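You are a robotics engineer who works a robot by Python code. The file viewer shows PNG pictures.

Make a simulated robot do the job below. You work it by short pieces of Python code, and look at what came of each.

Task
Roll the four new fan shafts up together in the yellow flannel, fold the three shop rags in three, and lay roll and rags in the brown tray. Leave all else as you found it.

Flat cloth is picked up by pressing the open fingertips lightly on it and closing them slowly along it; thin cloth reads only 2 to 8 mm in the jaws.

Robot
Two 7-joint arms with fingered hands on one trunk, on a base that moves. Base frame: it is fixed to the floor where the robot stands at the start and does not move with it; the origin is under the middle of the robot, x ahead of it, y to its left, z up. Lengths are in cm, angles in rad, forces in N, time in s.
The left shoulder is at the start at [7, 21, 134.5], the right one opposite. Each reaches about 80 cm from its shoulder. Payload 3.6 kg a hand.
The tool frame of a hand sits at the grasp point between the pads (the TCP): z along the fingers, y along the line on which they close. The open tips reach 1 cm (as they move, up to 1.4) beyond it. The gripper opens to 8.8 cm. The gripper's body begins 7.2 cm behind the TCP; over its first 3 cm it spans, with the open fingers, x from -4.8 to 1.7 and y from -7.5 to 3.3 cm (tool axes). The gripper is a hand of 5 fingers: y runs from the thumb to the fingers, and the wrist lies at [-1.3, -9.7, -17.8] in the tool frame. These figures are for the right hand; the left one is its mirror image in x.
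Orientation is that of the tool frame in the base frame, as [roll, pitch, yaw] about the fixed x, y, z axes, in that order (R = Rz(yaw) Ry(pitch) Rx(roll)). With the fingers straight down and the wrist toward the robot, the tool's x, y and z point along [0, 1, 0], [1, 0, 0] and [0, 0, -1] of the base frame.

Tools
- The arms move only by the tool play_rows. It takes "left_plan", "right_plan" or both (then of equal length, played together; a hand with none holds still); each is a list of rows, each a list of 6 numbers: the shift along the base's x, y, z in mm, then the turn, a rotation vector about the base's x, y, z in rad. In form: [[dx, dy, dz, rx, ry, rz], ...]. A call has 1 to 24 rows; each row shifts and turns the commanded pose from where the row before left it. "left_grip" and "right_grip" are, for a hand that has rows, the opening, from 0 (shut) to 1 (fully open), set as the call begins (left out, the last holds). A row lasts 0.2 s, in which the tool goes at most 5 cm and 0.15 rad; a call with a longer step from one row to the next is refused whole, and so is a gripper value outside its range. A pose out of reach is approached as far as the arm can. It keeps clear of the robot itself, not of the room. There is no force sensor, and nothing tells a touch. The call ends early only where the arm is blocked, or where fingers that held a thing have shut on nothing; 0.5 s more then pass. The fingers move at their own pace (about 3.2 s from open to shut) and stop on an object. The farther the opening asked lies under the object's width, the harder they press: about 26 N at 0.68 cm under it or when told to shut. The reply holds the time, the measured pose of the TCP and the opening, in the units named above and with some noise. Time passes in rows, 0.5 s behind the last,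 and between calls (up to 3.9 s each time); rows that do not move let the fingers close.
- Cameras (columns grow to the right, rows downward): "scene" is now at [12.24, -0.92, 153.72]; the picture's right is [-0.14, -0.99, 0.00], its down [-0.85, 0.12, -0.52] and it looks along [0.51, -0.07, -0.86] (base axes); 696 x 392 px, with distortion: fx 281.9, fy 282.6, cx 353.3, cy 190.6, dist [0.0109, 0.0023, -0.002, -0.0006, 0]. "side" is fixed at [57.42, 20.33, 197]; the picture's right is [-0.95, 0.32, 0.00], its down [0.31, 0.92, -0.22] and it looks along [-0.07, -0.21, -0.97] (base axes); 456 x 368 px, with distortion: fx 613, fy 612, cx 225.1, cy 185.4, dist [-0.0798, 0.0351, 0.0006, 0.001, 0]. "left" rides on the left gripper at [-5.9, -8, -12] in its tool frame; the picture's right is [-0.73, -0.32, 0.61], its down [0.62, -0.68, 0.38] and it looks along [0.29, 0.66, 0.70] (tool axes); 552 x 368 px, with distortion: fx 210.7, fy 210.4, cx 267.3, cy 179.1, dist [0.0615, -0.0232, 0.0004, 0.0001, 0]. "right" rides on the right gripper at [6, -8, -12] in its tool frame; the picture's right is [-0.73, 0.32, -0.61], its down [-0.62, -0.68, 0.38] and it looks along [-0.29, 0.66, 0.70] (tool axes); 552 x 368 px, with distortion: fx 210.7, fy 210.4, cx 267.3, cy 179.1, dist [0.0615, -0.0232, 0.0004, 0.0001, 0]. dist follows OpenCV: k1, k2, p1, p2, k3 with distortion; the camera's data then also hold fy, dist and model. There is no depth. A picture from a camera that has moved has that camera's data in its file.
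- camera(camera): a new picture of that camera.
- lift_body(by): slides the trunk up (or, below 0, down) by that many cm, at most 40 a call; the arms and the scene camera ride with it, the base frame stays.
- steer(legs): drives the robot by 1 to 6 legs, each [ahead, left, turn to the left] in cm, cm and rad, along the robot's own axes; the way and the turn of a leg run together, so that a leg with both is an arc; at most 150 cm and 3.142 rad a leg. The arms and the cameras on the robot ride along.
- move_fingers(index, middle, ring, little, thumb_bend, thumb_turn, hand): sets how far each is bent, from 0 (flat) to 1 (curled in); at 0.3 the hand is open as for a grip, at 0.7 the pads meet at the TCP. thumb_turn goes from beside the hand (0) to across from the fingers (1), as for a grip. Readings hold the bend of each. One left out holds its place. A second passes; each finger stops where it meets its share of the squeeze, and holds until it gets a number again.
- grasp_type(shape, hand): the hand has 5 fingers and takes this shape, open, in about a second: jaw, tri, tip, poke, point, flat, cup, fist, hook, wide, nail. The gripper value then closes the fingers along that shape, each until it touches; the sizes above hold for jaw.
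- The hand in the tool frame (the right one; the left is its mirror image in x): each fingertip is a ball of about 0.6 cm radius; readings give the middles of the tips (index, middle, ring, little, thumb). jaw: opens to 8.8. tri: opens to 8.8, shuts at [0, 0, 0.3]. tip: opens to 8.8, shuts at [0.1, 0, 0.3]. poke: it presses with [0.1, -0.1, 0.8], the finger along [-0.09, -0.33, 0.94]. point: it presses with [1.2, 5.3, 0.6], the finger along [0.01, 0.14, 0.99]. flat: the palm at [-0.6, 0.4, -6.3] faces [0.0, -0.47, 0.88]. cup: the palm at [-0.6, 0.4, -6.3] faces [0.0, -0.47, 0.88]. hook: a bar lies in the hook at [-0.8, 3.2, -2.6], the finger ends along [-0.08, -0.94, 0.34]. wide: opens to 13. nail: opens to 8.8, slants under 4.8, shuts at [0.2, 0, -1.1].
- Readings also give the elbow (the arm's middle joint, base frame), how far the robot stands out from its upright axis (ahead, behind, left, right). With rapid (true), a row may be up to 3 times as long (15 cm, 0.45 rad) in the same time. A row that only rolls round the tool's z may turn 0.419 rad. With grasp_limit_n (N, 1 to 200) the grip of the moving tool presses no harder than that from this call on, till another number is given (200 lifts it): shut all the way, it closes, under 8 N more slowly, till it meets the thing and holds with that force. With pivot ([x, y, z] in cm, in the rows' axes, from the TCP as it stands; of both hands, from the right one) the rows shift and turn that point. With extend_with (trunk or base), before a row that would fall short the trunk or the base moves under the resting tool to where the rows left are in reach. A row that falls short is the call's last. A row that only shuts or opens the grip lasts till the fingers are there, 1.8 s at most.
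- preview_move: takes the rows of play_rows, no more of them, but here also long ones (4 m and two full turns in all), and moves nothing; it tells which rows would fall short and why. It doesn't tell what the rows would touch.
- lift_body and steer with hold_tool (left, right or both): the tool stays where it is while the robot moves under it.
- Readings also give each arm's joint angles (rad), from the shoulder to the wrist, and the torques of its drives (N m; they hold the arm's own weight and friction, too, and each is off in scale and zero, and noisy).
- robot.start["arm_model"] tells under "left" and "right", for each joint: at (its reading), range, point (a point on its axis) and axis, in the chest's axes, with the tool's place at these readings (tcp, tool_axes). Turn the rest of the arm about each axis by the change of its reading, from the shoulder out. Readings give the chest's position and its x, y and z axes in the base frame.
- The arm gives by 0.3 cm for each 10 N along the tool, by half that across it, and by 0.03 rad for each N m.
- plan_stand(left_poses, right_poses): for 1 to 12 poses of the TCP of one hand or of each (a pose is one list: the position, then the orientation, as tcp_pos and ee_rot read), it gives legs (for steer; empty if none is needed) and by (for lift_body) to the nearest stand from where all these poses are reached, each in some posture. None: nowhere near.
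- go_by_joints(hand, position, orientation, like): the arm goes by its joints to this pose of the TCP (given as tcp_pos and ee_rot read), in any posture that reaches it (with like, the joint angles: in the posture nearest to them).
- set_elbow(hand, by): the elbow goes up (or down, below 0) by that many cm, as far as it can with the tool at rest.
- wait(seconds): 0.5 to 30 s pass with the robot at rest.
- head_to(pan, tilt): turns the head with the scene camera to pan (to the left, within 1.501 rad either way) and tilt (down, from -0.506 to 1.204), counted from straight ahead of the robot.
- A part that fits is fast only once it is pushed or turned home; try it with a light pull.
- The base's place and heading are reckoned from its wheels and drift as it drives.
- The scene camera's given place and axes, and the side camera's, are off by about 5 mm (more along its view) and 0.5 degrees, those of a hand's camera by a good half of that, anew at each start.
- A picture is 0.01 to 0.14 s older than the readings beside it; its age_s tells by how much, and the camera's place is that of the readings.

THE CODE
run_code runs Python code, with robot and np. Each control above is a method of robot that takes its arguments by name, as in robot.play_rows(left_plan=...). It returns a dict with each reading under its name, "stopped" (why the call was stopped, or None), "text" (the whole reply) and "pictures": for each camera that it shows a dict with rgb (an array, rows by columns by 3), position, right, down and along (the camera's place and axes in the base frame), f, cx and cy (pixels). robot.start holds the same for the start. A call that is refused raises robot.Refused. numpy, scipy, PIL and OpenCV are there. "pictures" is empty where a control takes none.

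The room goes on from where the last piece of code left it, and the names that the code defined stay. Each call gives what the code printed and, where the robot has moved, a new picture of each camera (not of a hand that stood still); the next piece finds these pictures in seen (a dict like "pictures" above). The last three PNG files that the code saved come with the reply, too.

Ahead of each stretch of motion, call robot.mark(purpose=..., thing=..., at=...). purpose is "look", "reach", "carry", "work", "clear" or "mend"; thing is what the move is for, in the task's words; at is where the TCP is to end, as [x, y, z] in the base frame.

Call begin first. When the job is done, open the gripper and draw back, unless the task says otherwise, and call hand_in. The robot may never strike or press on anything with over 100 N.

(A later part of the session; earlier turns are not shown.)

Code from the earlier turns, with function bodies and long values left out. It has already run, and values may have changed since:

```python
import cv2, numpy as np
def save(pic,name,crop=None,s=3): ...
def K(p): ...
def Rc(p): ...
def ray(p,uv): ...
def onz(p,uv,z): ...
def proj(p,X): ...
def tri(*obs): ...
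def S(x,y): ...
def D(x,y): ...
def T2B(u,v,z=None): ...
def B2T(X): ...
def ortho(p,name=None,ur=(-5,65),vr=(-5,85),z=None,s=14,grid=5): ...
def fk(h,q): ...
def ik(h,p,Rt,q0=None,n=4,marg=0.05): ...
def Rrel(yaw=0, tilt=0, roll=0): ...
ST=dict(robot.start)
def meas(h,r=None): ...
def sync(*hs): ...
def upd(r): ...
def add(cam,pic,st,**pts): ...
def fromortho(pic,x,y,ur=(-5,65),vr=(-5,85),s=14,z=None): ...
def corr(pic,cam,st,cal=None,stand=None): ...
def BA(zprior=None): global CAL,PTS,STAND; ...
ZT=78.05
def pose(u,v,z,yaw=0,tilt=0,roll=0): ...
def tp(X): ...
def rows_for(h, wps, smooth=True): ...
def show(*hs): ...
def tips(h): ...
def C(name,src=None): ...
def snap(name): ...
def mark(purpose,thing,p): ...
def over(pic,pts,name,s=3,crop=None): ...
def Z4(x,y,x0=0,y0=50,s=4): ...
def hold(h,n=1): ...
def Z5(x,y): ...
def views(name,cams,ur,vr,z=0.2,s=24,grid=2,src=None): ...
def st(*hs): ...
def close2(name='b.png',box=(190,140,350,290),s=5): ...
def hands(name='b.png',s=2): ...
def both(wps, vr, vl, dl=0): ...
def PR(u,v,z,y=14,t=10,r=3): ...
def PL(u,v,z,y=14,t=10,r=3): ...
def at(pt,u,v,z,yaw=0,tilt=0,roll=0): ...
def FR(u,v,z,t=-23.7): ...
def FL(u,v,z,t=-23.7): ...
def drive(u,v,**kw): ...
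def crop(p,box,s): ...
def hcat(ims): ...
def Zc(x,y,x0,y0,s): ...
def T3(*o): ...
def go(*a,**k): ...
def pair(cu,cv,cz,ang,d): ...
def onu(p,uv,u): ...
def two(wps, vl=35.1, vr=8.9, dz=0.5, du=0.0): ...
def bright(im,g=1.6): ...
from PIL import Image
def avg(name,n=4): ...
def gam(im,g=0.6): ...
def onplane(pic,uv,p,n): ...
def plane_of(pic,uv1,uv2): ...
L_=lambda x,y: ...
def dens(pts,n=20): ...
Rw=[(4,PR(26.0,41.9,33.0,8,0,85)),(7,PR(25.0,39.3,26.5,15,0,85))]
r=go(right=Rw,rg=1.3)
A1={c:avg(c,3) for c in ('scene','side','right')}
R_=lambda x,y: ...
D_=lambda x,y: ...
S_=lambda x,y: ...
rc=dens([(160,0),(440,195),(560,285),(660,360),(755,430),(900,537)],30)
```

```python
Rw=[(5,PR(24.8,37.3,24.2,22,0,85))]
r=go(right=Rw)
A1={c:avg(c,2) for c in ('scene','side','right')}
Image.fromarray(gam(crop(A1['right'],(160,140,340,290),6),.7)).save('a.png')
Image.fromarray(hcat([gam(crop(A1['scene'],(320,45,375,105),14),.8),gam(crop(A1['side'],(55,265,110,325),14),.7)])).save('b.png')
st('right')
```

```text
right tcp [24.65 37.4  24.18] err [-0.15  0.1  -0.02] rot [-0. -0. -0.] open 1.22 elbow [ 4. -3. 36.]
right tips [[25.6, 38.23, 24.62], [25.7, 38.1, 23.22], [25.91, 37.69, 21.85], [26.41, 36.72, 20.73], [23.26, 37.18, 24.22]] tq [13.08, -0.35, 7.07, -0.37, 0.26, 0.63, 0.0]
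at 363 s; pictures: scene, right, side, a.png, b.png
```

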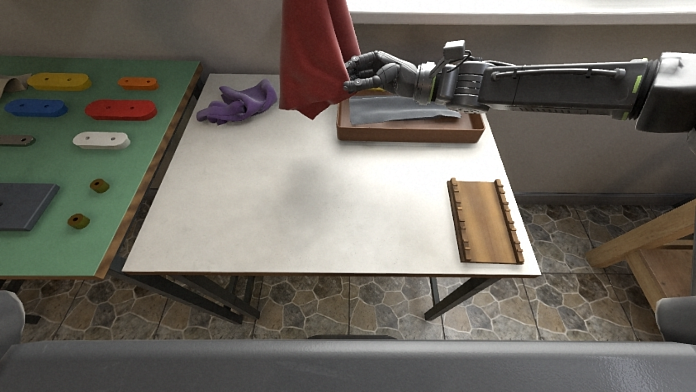

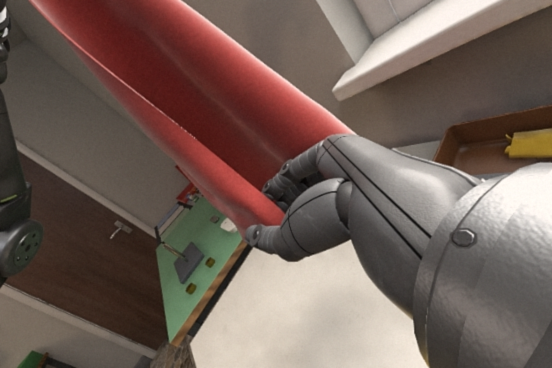

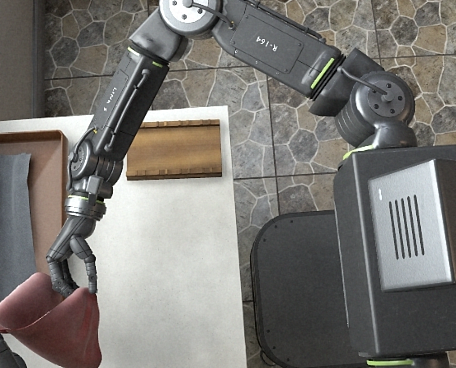

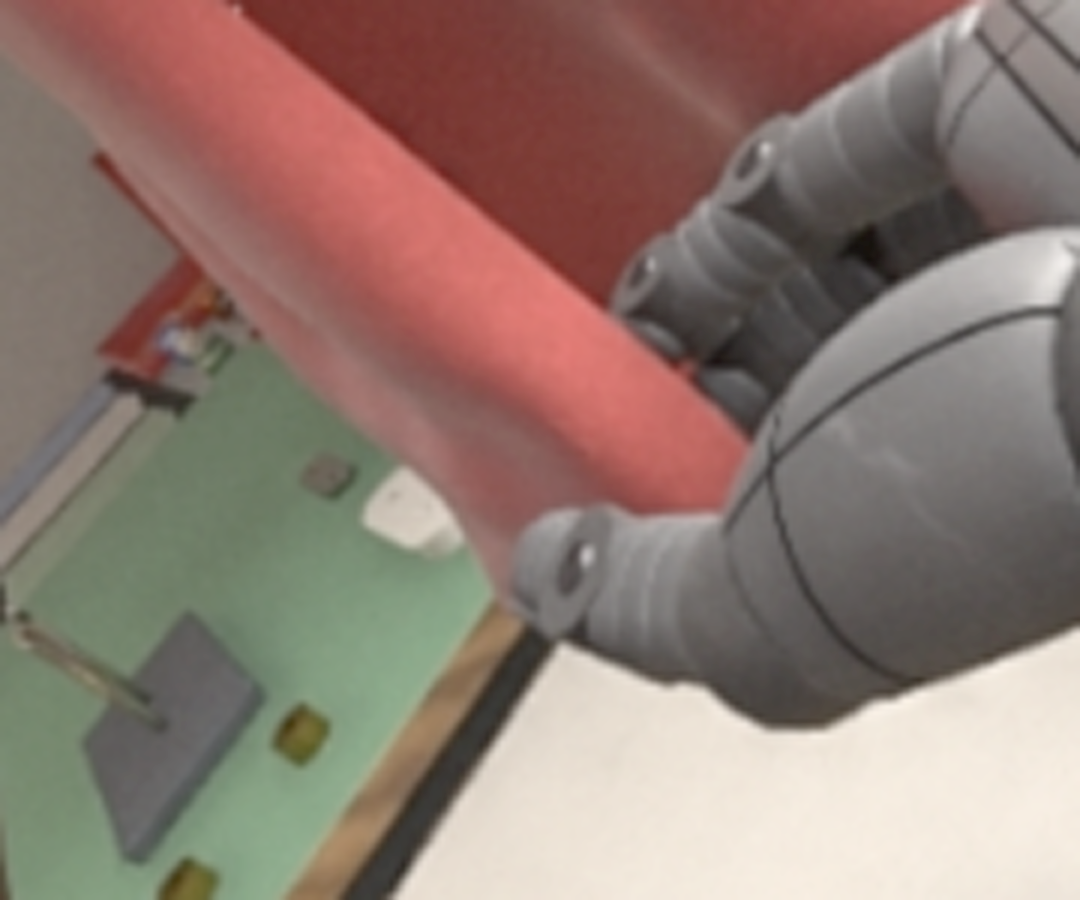

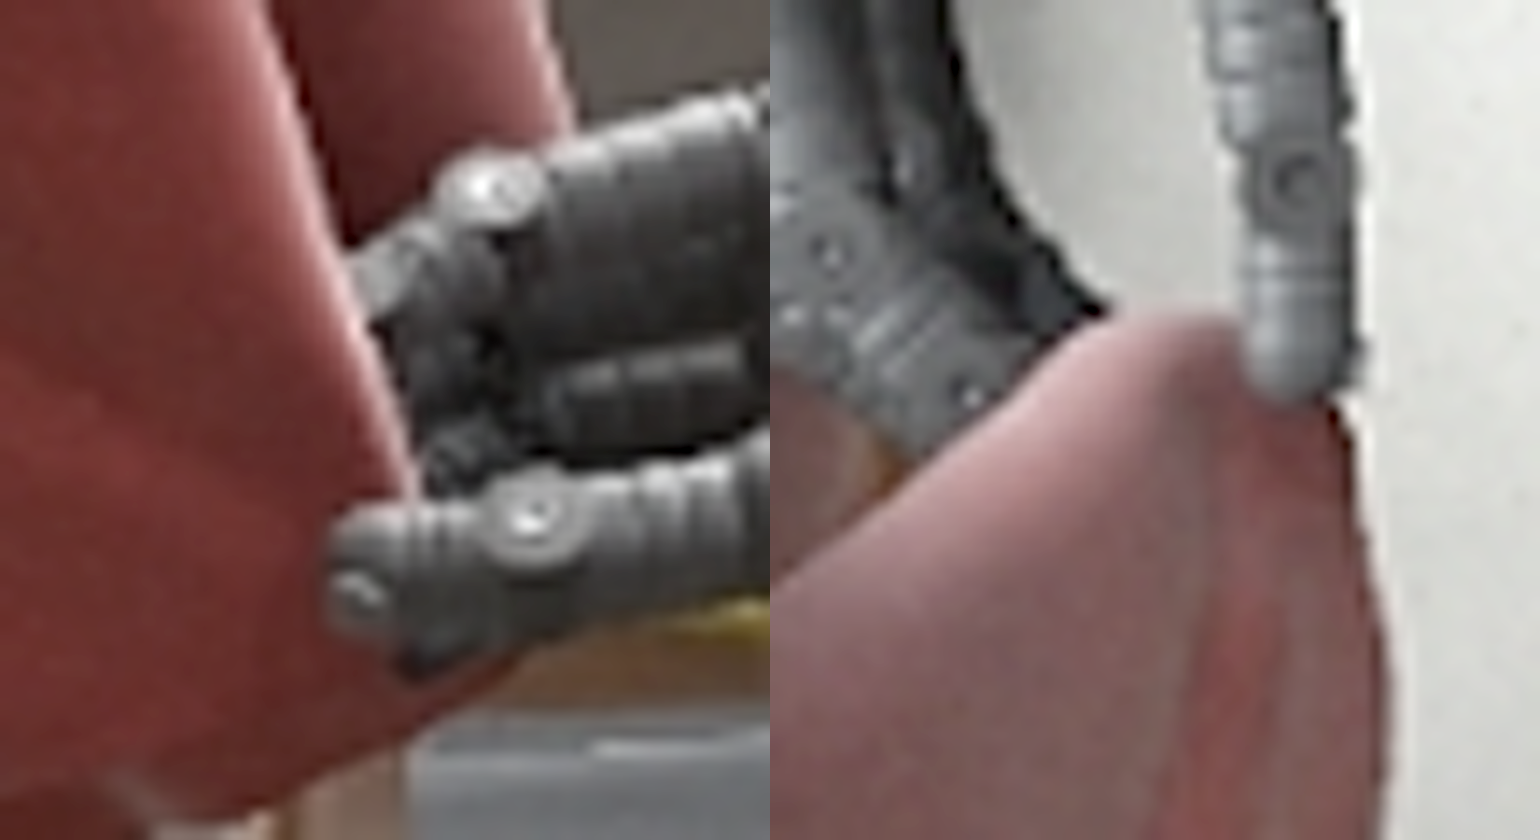

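```python
r=go(right=[(2,PR(24.7,37.6,24.2,22,0,85)),(3,PR(24.7,37.6,24.2,22,0,85))],rg=0,grasp_limit_n=7)
A1={c:avg(c,2) for c in ('scene','side','right')}
Image.fromarray(gam(crop(A1['right'],(160,140,340,290),6),.7)).save('a.png')
Image.fromarray(hcat([gam(crop(A1['scene'],(320,45,375,105),14),.8),gam(crop(A1['side'],(55,265,110,325),14),.7)])).save('b.png')
st('right')
```

```text
right tcp [24.61 37.66 24.14] err [-0.09  0.06 -0.06] rot [-0. -0. -0.] open 0.0 elbow [ 4. -3. 36.]
right tips [[24.94, 38.34, 24.65], [24.42, 37.91, 23.12], [24.54, 37.4, 21.87], [25.16, 36.41, 20.73], [23.94, 37.93, 24.1]] tq [12.73, -0.75, 7.13, -0.28, 0.31, 0.55, -0.01]
at 365 s; pictures: scene, right, side, a.png, b.png
```

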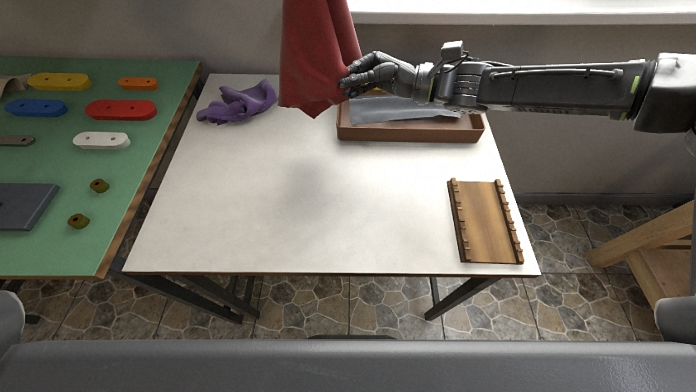

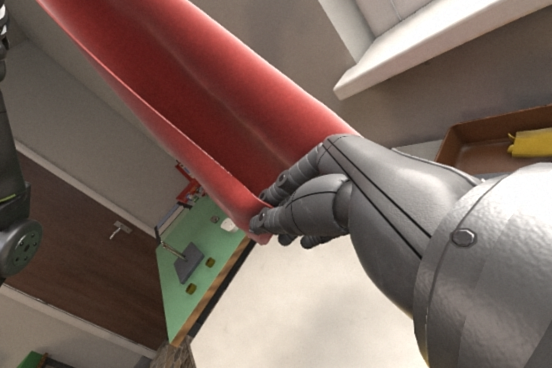

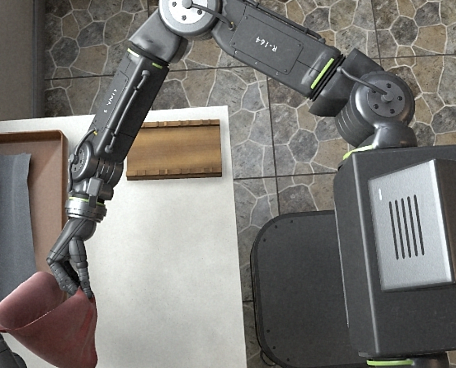

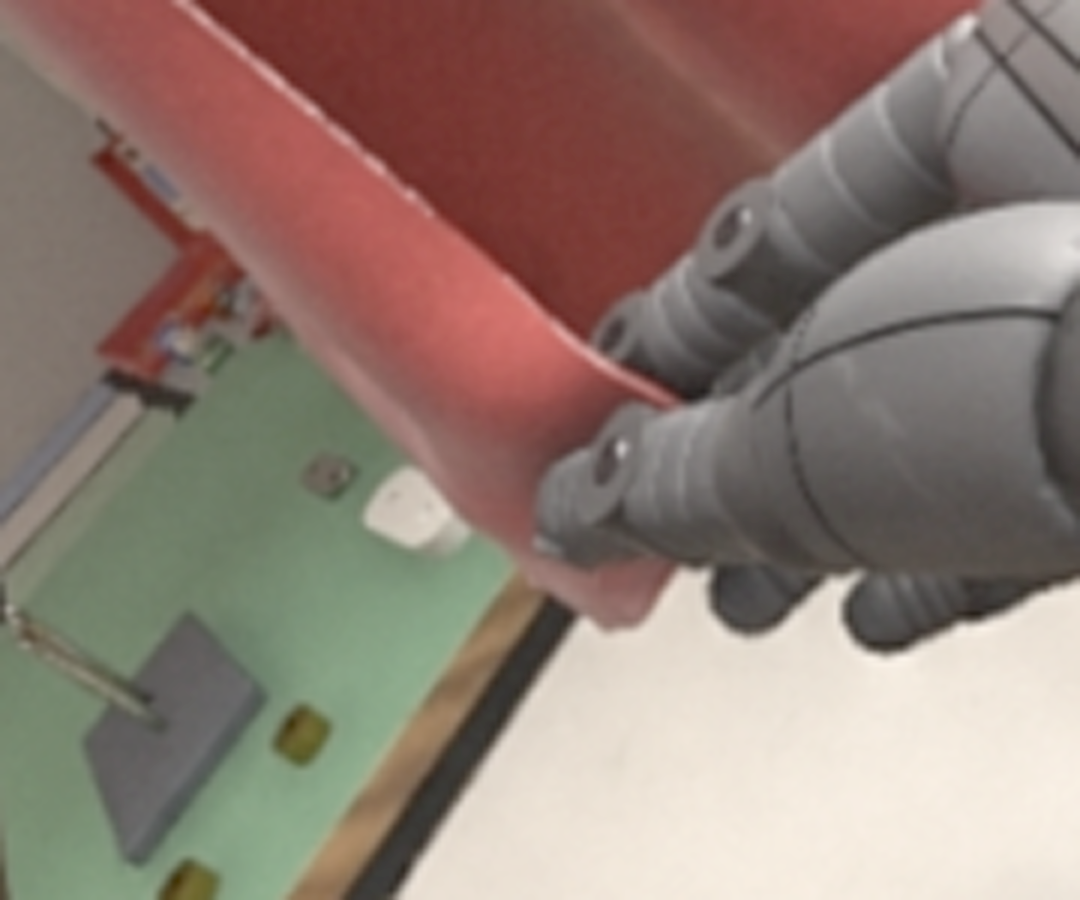

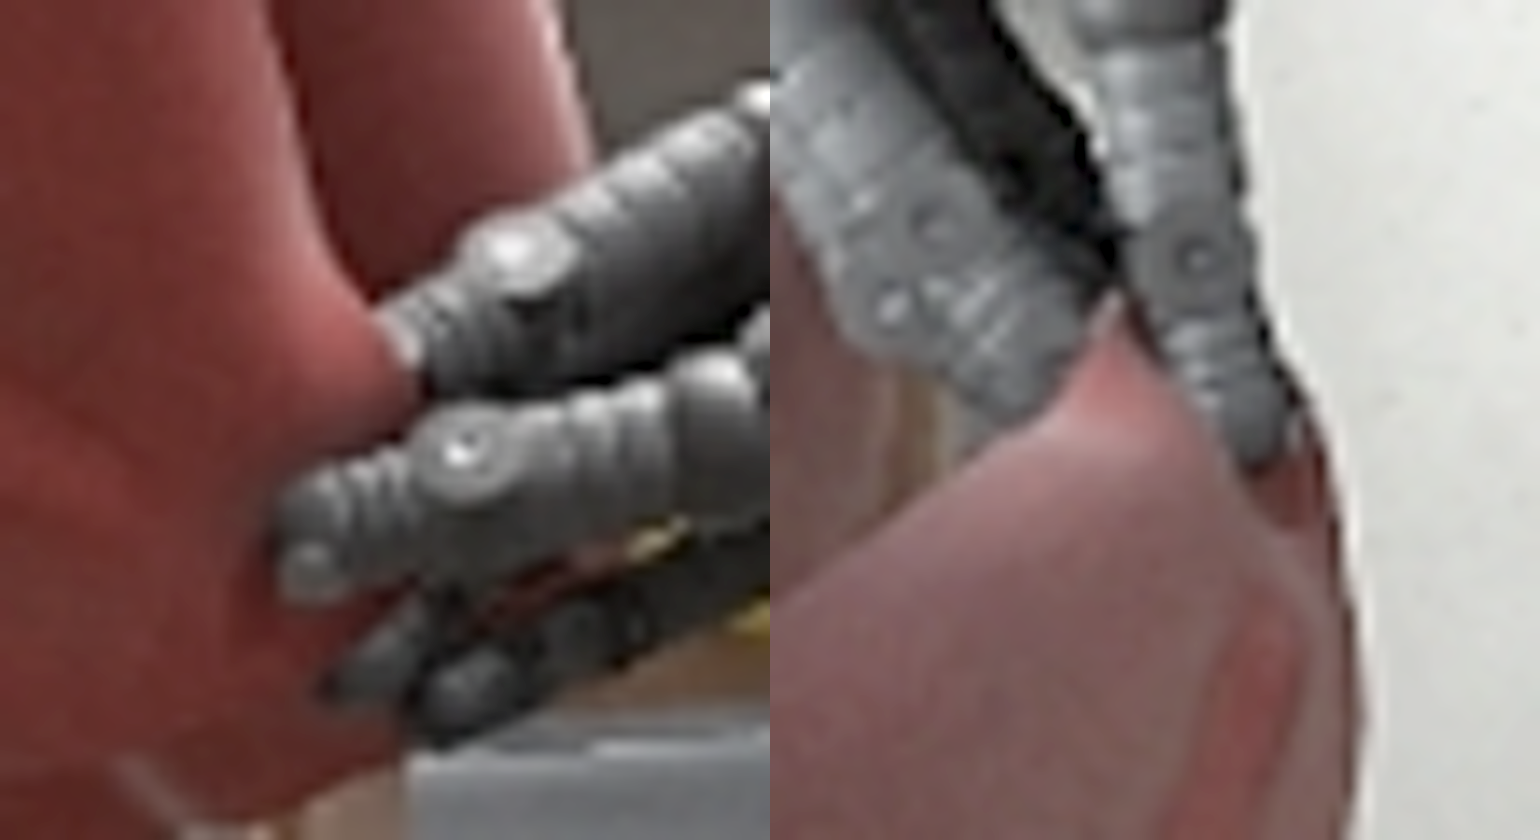

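```python
a1=pair(28,36,37.3,48,25.6);a2=pair(29,29,38.3,22,25.8);a3=pair(30,22,39,1,26.0)
Lw=[(6,PL(29.8,*a1[0][1:],47,-42,-4)),(6,PL(29.8,*a2[0][1:],28,-41,3)),(7,PL(*a3[0],10,-40,10))]
Rw=[(6,PR(26.4,*a1[1][1:],16,-13,61)),(6,PR(28.3,*a2[1][1:],12,-27,35)),(7,PR(*a3[1],10,-40,10))]
r=go(left=Lw,right=Rw,preview=True);assert 'every row' in r['text']
mark('carry','red shop rag',Lw[-1][1])
r=go(left=Lw,right=Rw)
close2('a.png',(150,140,350,330),4)
```

```text
right hand would fall short: row 13, 14, 15, 16, 17, 18 (row 13: joint 3, 7 at its end (1 is at the shoulder); short by 0.7 cm and 0.035 rad; another posture of the arm reaches the last pose; with extend_with the robot looks for a place from which the rows are in reach)
left fingertips at the last pose, as now bent (base frame): [[80.8, 4.5, 117.2], [81.6, 5.9, 116.8], [82.0, 7.4, 116.8], [82.1, 8.8, 117.5], [80.6, 5.2, 116.6]]
right fingertips at the last pose, as now bent (base frame): [[74.7, -19.2, 116.9], [74.4, -20.7, 116.4], [74.0, -22.1, 116.4], [73.5, -23.4, 117.2], [74.0, -19.7, 116.3]]
Traceback (most recent call last):
  File "code125", line 4, in <module>
    r=go(left=Lw,right=Rw,preview=True);assert 'every row' in r['text']
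                                               ^^^^^^^^^^^^^^^^^^^^^^^^
AssertionError
at 365 s; pictures: scene, side
```

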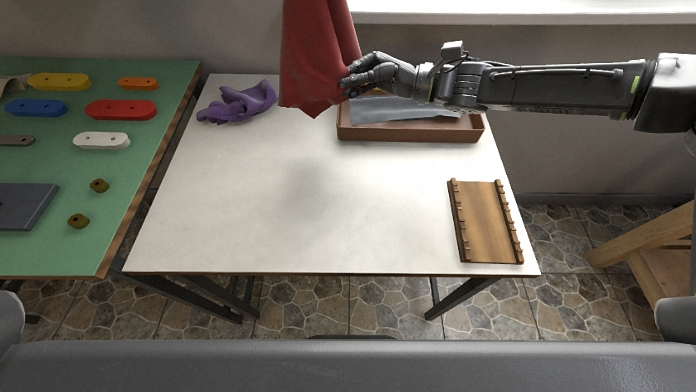

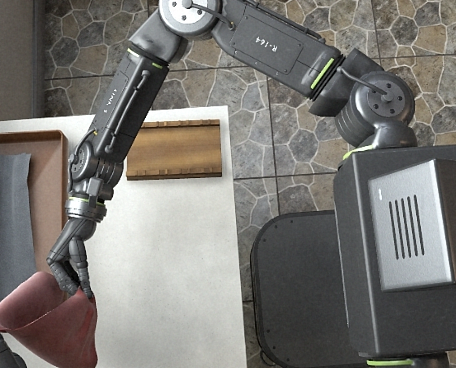

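```python
print(ST['right_joint angles'],ST['left_joint angles'])
am=robot.start['arm_model']['right']
try: print([j['range'] for j in am['joints']])
except Exception as e: print(am)
import io,contextlib
def pv(**k):
    with contextlib.redirect_stdout(io.StringIO()):
        r=go(preview=True,**k)
    return [l for l in r['text'].split('\n') if 'fingertips' not in l][:3]
for o1,o2,o3 in [((5,-20,65),(5,-35,38),(10,-40,10)),((0,-15,70),(0,-30,40),(10,-40,10)),((16,-25,70),(14,-40,45),(10,-45,15)),((10,-5,50),(10,-20,20),(10,-40,5)),((22,-13,61),(22,-27,35),(20,-40,10))]:
    Rw=[(6,PR(26.4,*a1[1][1:],*o1)),(6,PR(28.3,*a2[1][1:],*o2)),(7,PR(*a3[1],*o3))]
    try: print(o1,o2,o3,pv(left=Lw,right=Rw))
    except AssertionError as e: print('fast',e)
```

```text
[1.686, 0.702, -2.04, 1.693, 0.78, 0.469, 2.267] [1.881, 0.803, -1.354, 1.587, 2.042, -0.623, -0.342]
{'at': [0.03508, 0.32917, -0.1953, 1.89508, 0.15795, -1.22801, 0.29793], 'range': [[-1.15192, 2.96706], [-0.40143, 2.56563], [-2.56563, 2.56563], [0.03491, 2.51327], [-2.86234, 2.86234], [-1.41372, 1.41372], [-3.00197, 3.00197]], 'point': [[6.71, -14.27, 0.03], [6.71, -21.06, 0.02], [7.03, -24.03, -8.68], [10.65, -30.44, -29.06], [20.24, -28.58, -29.12], [38.46, -23.09, -23.64], [41.78, -23.09, -28.02]], 'axis': [[0.0, -1.0, -0.0002], [-0.9993, 0.0, -0.0373], [0.0353, -0.3231, -0.9457], [0.182, -0.9284, 0.3239], [0.9202, 0.2769, 0.2766], [0.2343, -0.9558, 0.1776], [0.6046, 0.0002, -0.7965]], 'slides': [False, False, False, False, False, False, False], 'tcp': [48.21, -21.83, -41.39], 'tool_axes': [[-0.0004, 1.0, -0.0001], [1.0, 0.0004, 0.0035], [0.0035, -0.0001, -1.0]]}
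(5, -20, 65) (5, -35, 38) (10, -40, 10) ['every row is in reach']
(0, -15, 70) (0, -30, 40) (10, -40, 10) ['every row is in reach']
(16, -25, 70) (14, -40, 45) (10, -45, 15) ['right hand would fall short: row 16, 17, 18, 19 (row 16: joint 3 at its end (1 is at the shoulder); short by 0.6 cm and 0.035 rad; another posture of the arm reaches the last pose; with extend_with the robot looks for a place from which the rows are in reach)']
(10, -5, 50) (10, -20, 20) (10, -40, 5) ['right hand would fall short: row 8, 9, 10, 11, 12, 13, 14, 15, 17 (row 8: joint 3, 7 at its end (1 is at the shoulder); short by 2.2 cm and 0.105 rad; another posture of the arm reaches the last pose; with extend_with the robot looks for a place from which the rows are in reach)']
(22, -13, 61) (22, -27, 35) (20, -40, 10) ['right hand would fall short: row 18 (row 18: joint 3, 7 at its end (1 is at the shoulder); short by 0.7 cm and 0.052 rad; another posture of the arm reaches the last pose; with extend_with the robot looks for a place from which the rows are in reach)']
at 365 s; pictures: scene, side
```

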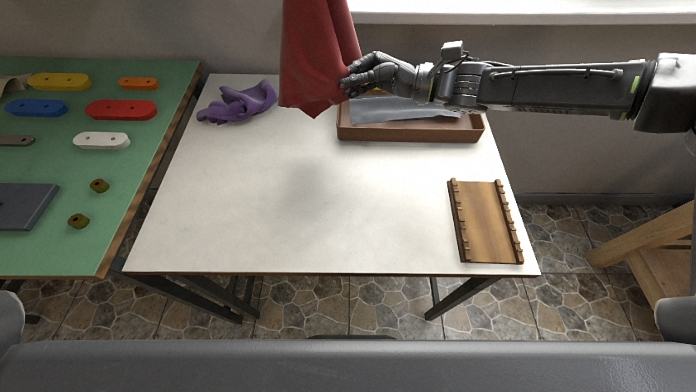

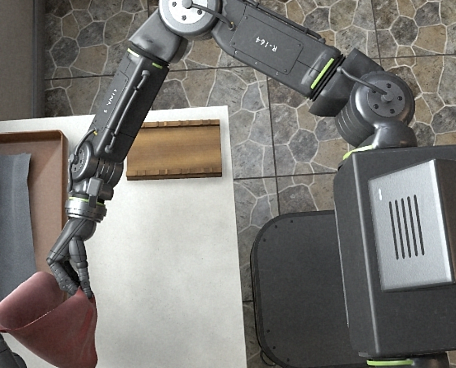

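```python
Rw=[(6,PR(26.4,*a1[1][1:],0,-15,70)),(6,PR(28.3,*a2[1][1:],0,-30,40)),(7,PR(*a3[1],10,-40,10))]
mark('carry','red shop rag',Lw[-1][1])
r=go(left=Lw,right=Rw)
close2('a.png',(150,140,350,330),4)
print(ST['right_joint angles'],ST['left_joint angles'])
```

```text
left tcp [30.01 35.03 39.19] err [ 0.01  0.03 -0.04] rot [-0.2 -0.1  0. ] open 0.0 elbow [ 5. 71. 45.]
right tcp [29.82  9.05 38.75] err [-0.18  0.04 -0.02] rot [-0.  -0.  -0.1] open 0.0 elbow [-11. -14.  39.]
[2.035, 1.325, -1.714, 1.998, 1.089, -0.585, 0.846] [1.976, 0.562, -1.637, 1.969, 0.616, -1.096, 1.59]
at 370 s; pictures: scene, right, left, side, a.png
```

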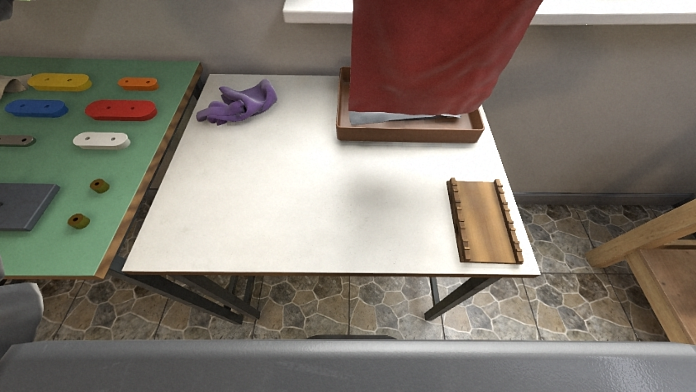

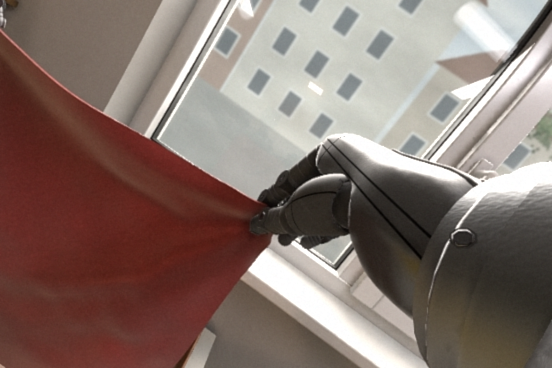

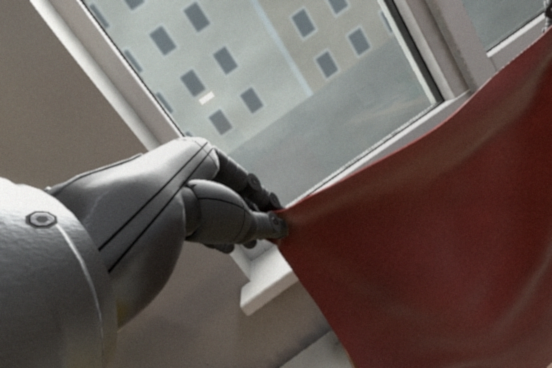

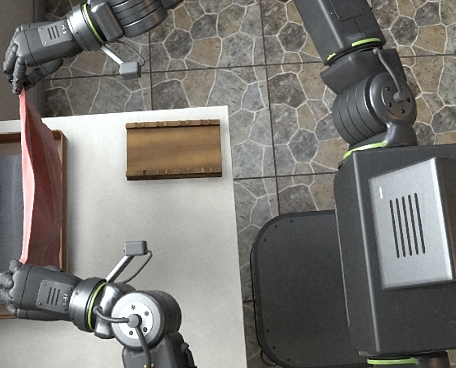

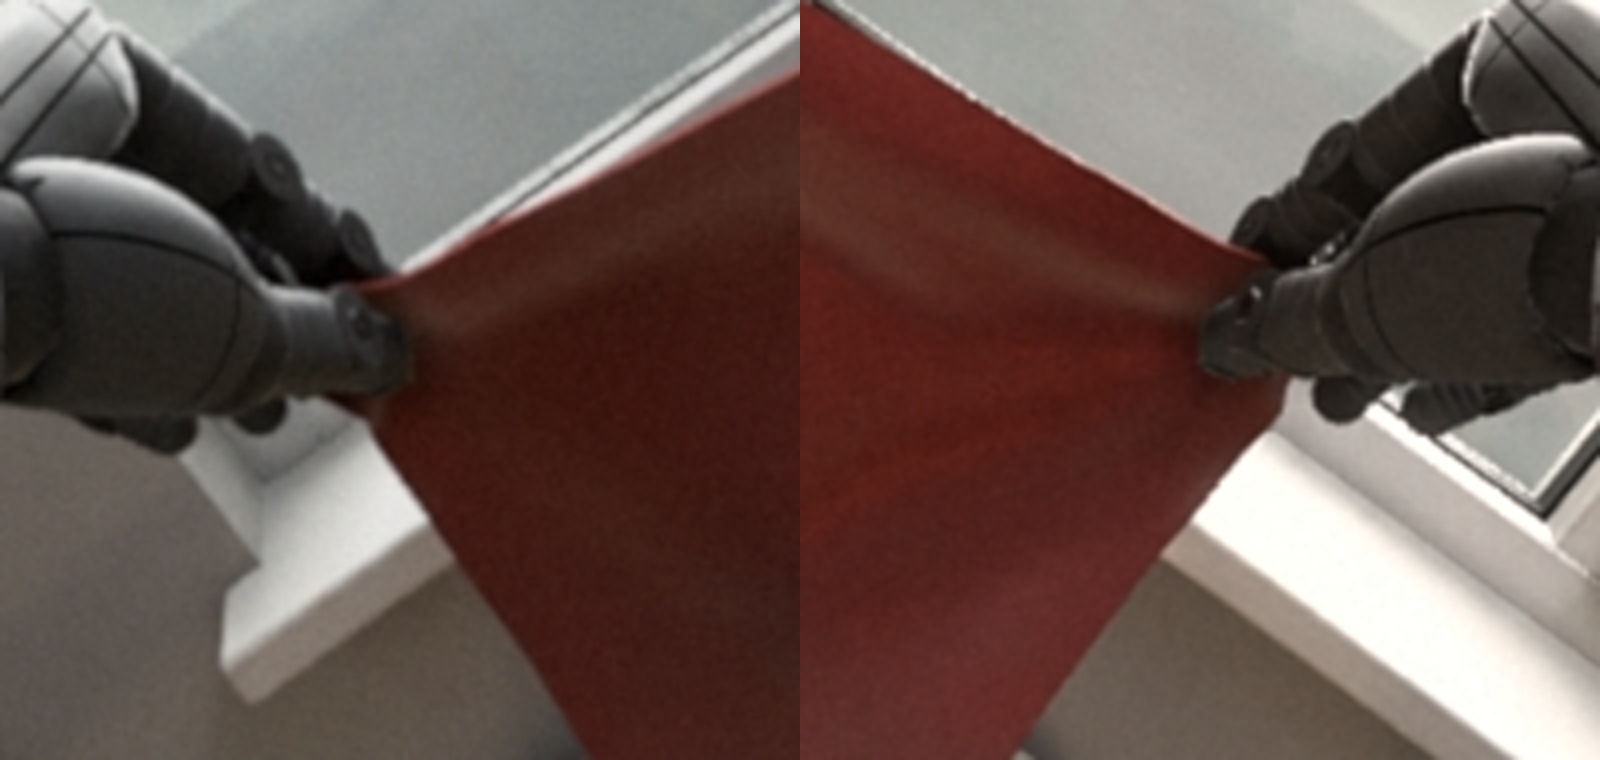

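```python
A1={c:avg(c,3) for c in ('scene','side','left','right')}
Image.fromarray(gam(crop(A1['scene'],(330,0,560,150),6),.8)).save('a.png')
Image.fromarray(gam(crop(A1['side'],(0,70,100,330),4),.8)).save('b.png')
```

```text
at 370 s; pictures: a.png, b.png
```

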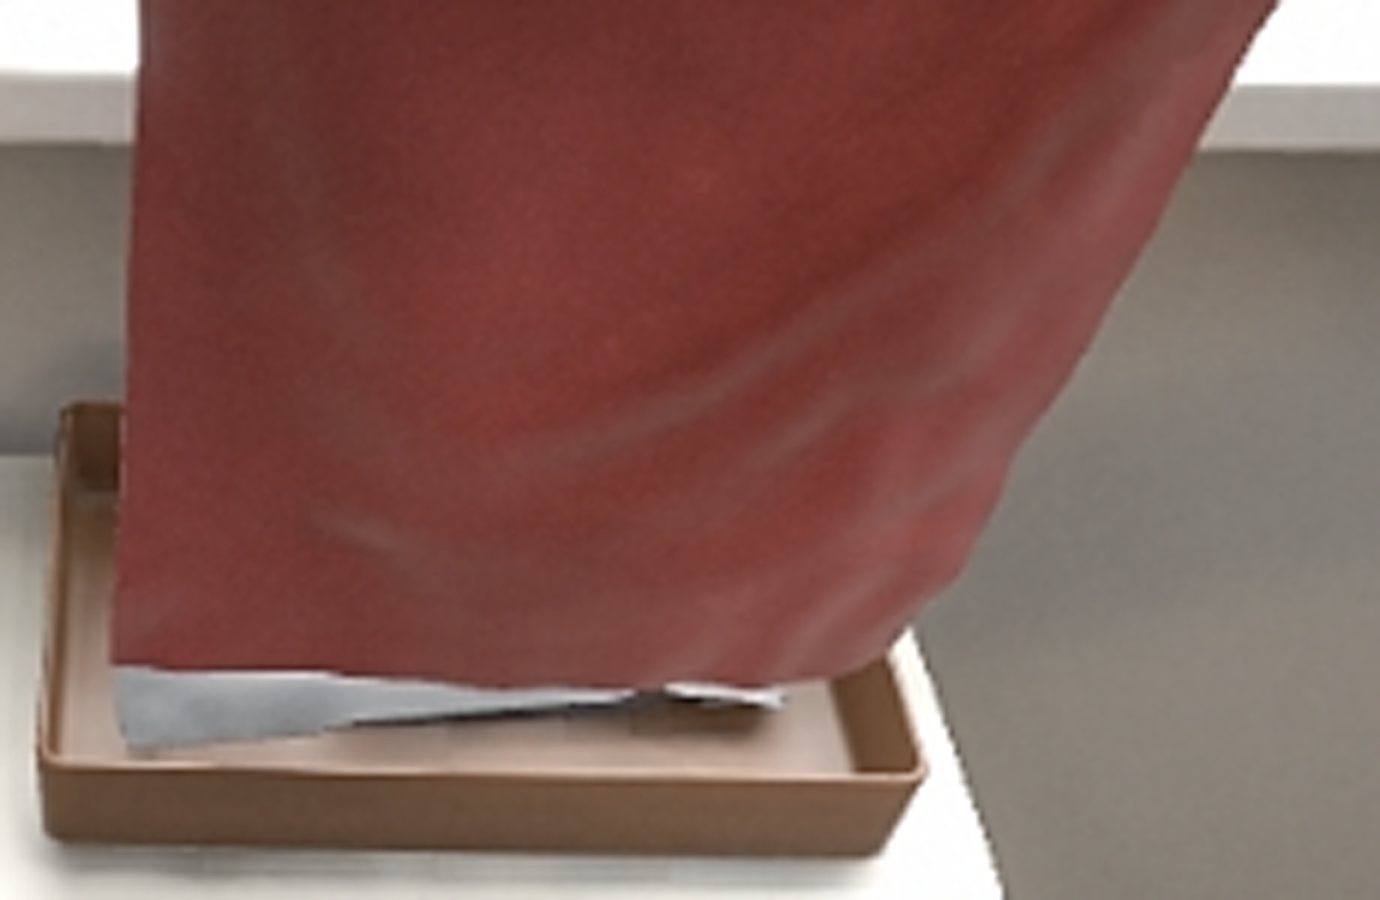

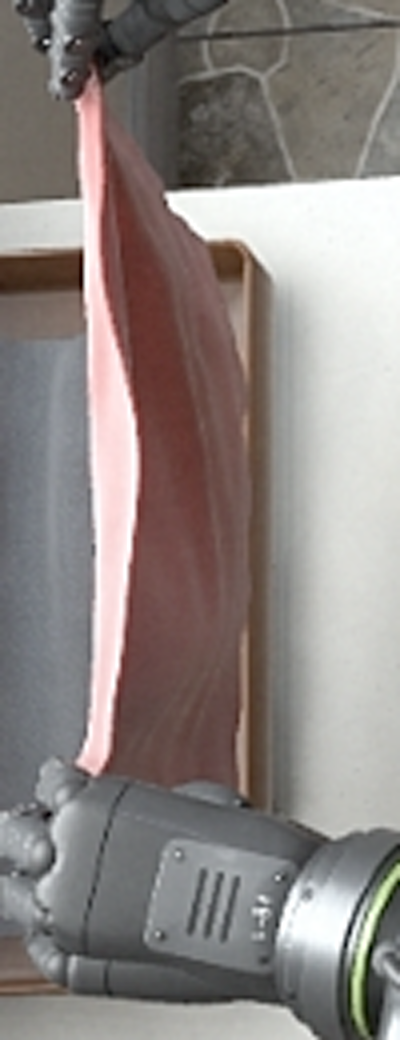

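```python
S_=lambda x,y:(A1['scene'],Zc(x,y,330,0,6));D_=lambda x,y:(A1['side'],Zc(x,y,0,70,4))
dc=dens([(165,195),(185,228),(210,255),(228,320),(247,390),(249,500),(247,600),(240,680),(238,780),(240,840)],20)
for s in [(110,663),(300,670),(520,690),(700,684),(820,678),(880,655),(958,578)]:
    res=[tri(D_(*q),S_(*s)) for q in dc];i=int(np.argmin([r[1][0] for r in res]));print(s,dc[i].round(),tp(res[i][0]),res[i][1], onu(*S_(*s),30.5))
print(onu(*S_(1280,0),30.3),onu(*S_(140,0),30.3))
print(tp(A1['scene']['position']))
```

```text
(110, 663) [240. 840.] [31.39 35.62 12.3 ] [1.27, 1.27] [30.5  36.85 12.8 ]
(300, 670) [239. 745.] [31.85 30.03 11.29] [0.05, 0.05] [30.5  30.15 12.5 ]
(520, 690) [248. 565.] [31.45 21.92 10.72] [0.01, 0.01] [30.5 22.2 11.6]
(700, 684) [248. 423.] [31.25 15.47 11.19] [0.05, 0.05] [30.5  15.85 11.88]
(820, 678) [231. 330.] [32.09 10.83 10.7 ] [0.01, 0.01] [30.5  11.67 12.15]
(880, 655) [218. 284.] [32.47  8.81 11.44] [0.02, 0.02] [30.5   9.93 13.18]
(958, 578) [186. 229.] [33.12  7.02 14.31] [0.0, 0.0] [30.5   8.56 16.44]
[30.3   7.94 33.68] [30.3  35.83 33.76]
[-15.71  35.82  54.06]
at 370 s; pictures: none, as the robot has not moved
```

```python
K=dict(vl=35.2,vr=8.8,dz=-0.2)
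kw=two([(7,42,37.2,10,-43,4),(9,48.1,31.6,10,-45,0)],**K)
print(pv(**kw));assert 'every row' in pv(**kw)[0]
mark('carry','red shop rag',kw['left'][-1][1])
r=go(**kw)
print(ST['right_joint angles'],ST['left_joint angles'])
```

```text
['every row is in reach']
left tcp [48.16 35.22 31.44] err [ 0.06  0.02 -0.06] rot [-0.1 -0.   0.1] open 0.0 elbow [ 9. 62. 39.]
right tcp [48.    8.81 31.73] err [-0.1   0.01  0.03] rot [ 0.   0.2 -0.1] open 0.0 elbow [ 1. -6. 36.]
[1.667, 0.852, -1.616, 1.323, 0.604, -0.347, 1.037] [1.726, 0.246, -1.733, 1.203, 0.316, -0.764, 1.52]
at 374 s; pictures: scene, right, left, side
```

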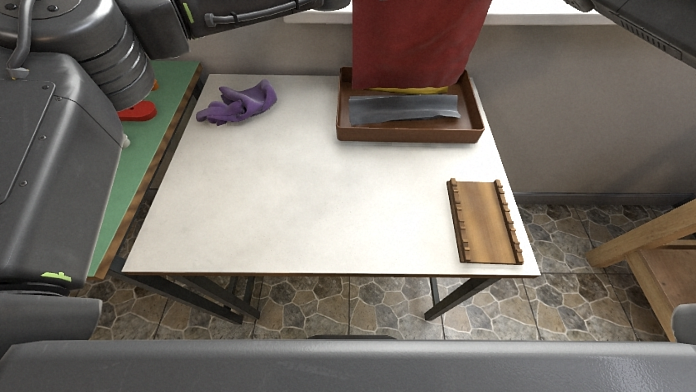

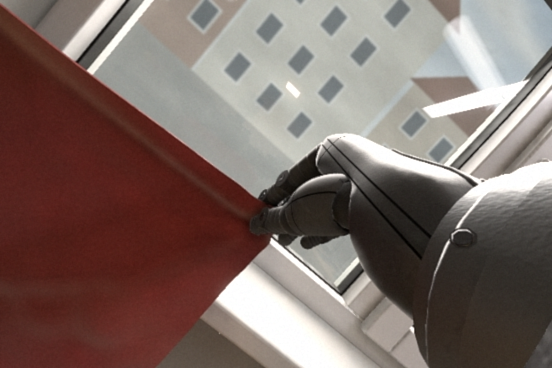

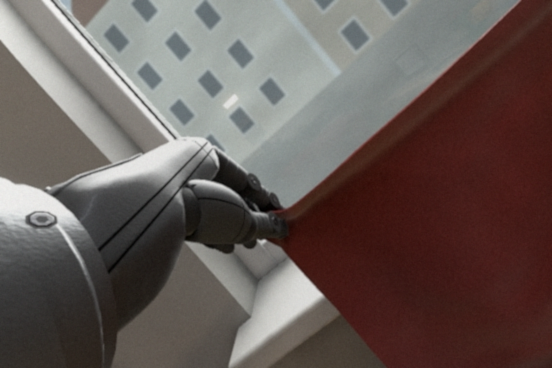

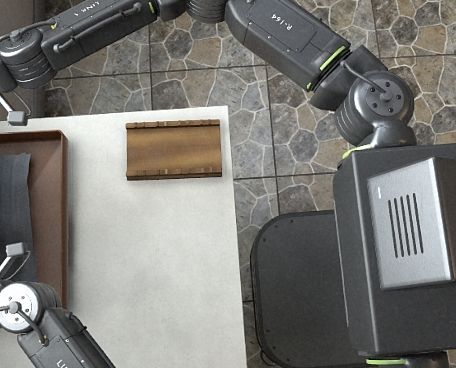

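```python
A1={c:avg(c,3) for c in ('scene','side','left','right')}
Image.fromarray(gam(crop(A1['scene'],(325,0,505,150),7),.8)).save('a.png')
Image.fromarray(np.hstack([gam(A1['left']['rgb']),gam(A1['right']['rgb'])])).resize((1656,552),Image.LANCZOS).save('b.png')
L1=[(4,46.9,29.1,10,-44,0),(4,43.9,27.65,10,-41,0),(9,37.5,20.4,10,-33,0)]
print(pv(**two(L1,**K)))
```

```text
['every row is in reach']
at 374 s; pictures: scene, side, a.png, b.png
```

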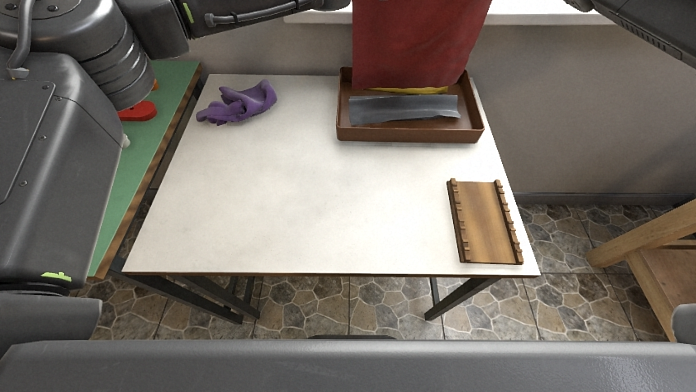

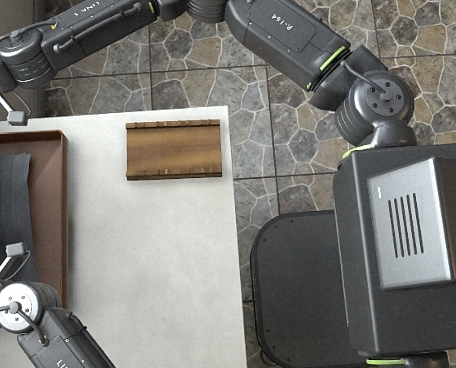

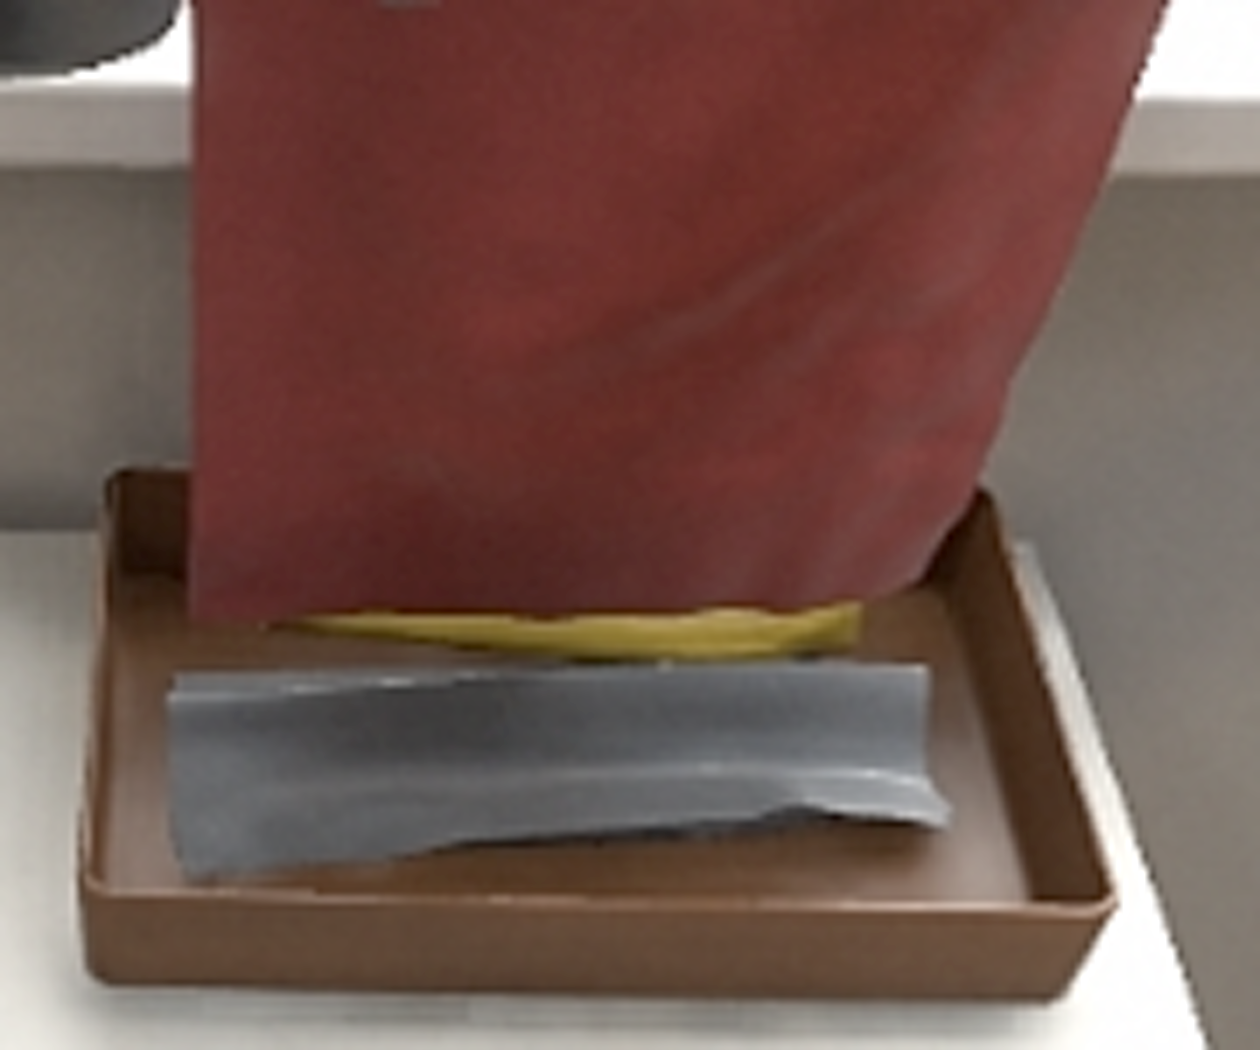

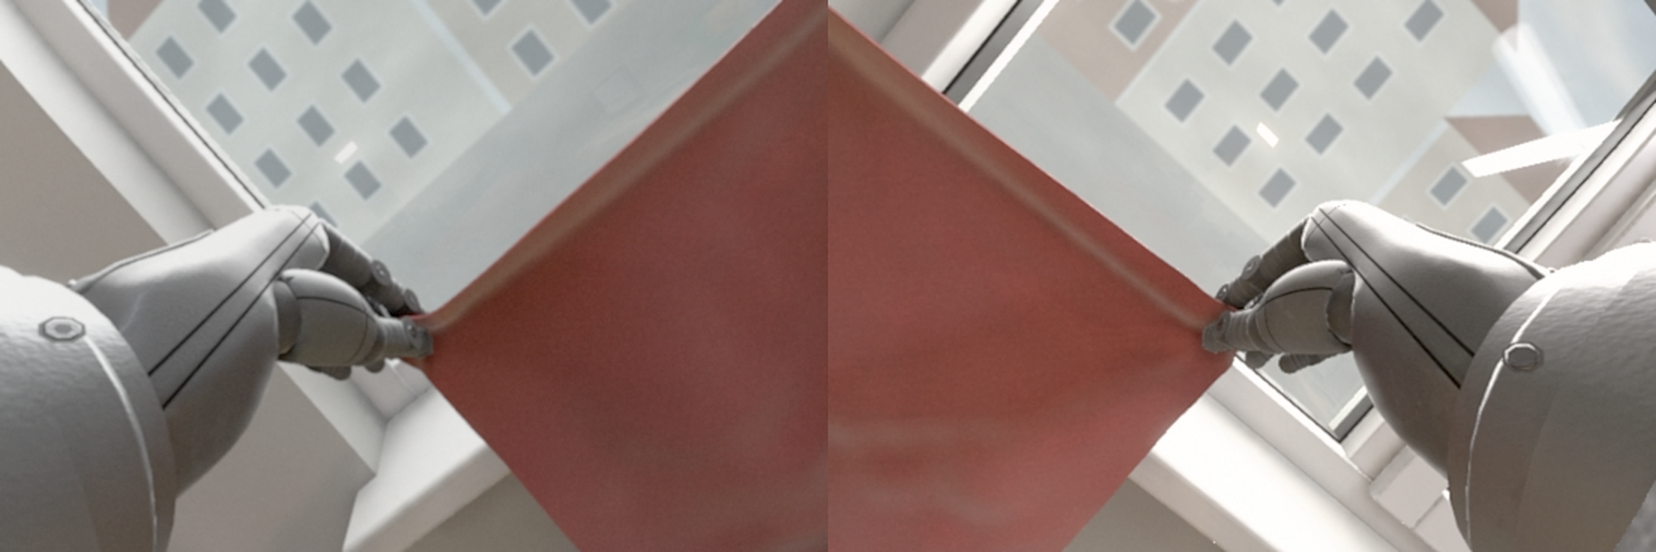

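```python
S_=lambda x,y:(A1['scene'],Zc(x,y,325,0,7))
for s in [(190,620),(300,615),(500,615),(700,610),(850,602),(915,580)]:
    print(s,onu(*S_(*s),49.3),onu(*S_(*s),50.3))
for s in [(175,677),(172,692),(500,672),(928,667),(185,880),(500,845),(800,808),(945,825)]:
    print(s,tp(onz(*S_(*s),ZT+1.3)))
```

```text
Traceback (most recent call last):
  File "code132", line 3, in <module>
    print(s,onu(*S_(*s),49.3),onu(*S_(*s),50.3))
            ~~~^^^^^^^^^^^^^^
  File "code75", line 5, in onu
    o,d=ray(p,uv);t=(u-B2T(o)[0])/(d[:2]@U);return tp(o+d*t)
        ~~~^^^^^^
  File "code2", line 6, in ray
    n=cv2.undistortPointsIter(np.array([[uv]],float),K(p),np.array(p['dist'],float),None,None,(3,50,1e-9))[0,0]
                                                     ~^^^
TypeError: 'dict' object is not callable
at 374 s; pictures: none, as the robot has not moved
```

```python
KW=dict(vl=35.2,vr=8.8,dz=-0.2)
def K(p): return np.array([[p['f'],0,p['cx']],[0,p['fy'],p['cy']],[0,0,1]],float)
for s in [(190,620),(300,615),(500,615),(700,610),(850,602),(915,580)]:
    print(s,onu(*S_(*s),49.3),onu(*S_(*s),50.3))
for s in [(175,677),(172,692),(500,672),(928,667),(185,880),(500,845),(800,808),(945,825)]:
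    print(s,tp(onz(*S_(*s),ZT+1.3)))
```

```text
(190, 620) [49.3  36.13  3.74] [50.3  36.13  2.96]
(300, 615) [49.3  31.85  3.99] [50.3  31.78  3.21]
(500, 615) [49.3  24.06  4.  ] [50.3  23.88  3.23]
(700, 610) [49.3  16.33  4.24] [50.3  16.03  3.47]
(850, 602) [49.3  10.61  4.6 ] [50.3  10.22  3.84]
(915, 580) [49.3   8.41  5.58] [50.3   7.99  4.83]
(175, 677) [48.97 36.73  1.3 ]
(172, 692) [48.09 36.84  1.3 ]
(500, 672) [49.32 23.7   1.3 ]
(928, 667) [49.62  6.5   1.3 ]
(185, 880) [37.8  36.28  1.3 ]
(500, 845) [39.64 24.47  1.3 ]
(800, 808) [41.61 12.91  1.3 ]
(945, 825) [40.7   7.58  1.3 ]
at 374 s; pictures: none, as the robot has not moved
```

```python
kw=two([(4,47.1,29.1,10,-44,0),(4,44.1,27.65,10,-41,0),(9,37.6,20.4,10,-33,0)],**KW)
mark('work','red shop rag',kw['left'][-1][1])
r=go(**kw)
A1={c:avg(c,2) for c in ('scene','side','left','right')}
Image.fromarray(gam(crop(A1['scene'],(325,0,525,150),7),.8)).save('a.png')
Image.fromarray(gam(crop(A1['side'],(0,70,100,330),4),.8)).save('b.png')
```

```text
left tcp [37.59 35.3  20.22] err [-0.01  0.1  -0.08] rot [-0.  -0.1  0.2] open 0.0 elbow [ 8. 66. 36.]
right tcp [37.47  8.91 20.47] err [-0.13  0.11 -0.03] rot [ 0.1  0.  -0.3] open 0.0 elbow [ -5. -11.  33.]
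at 378 s; pictures: scene, right, left, side, a.png, b.png
```

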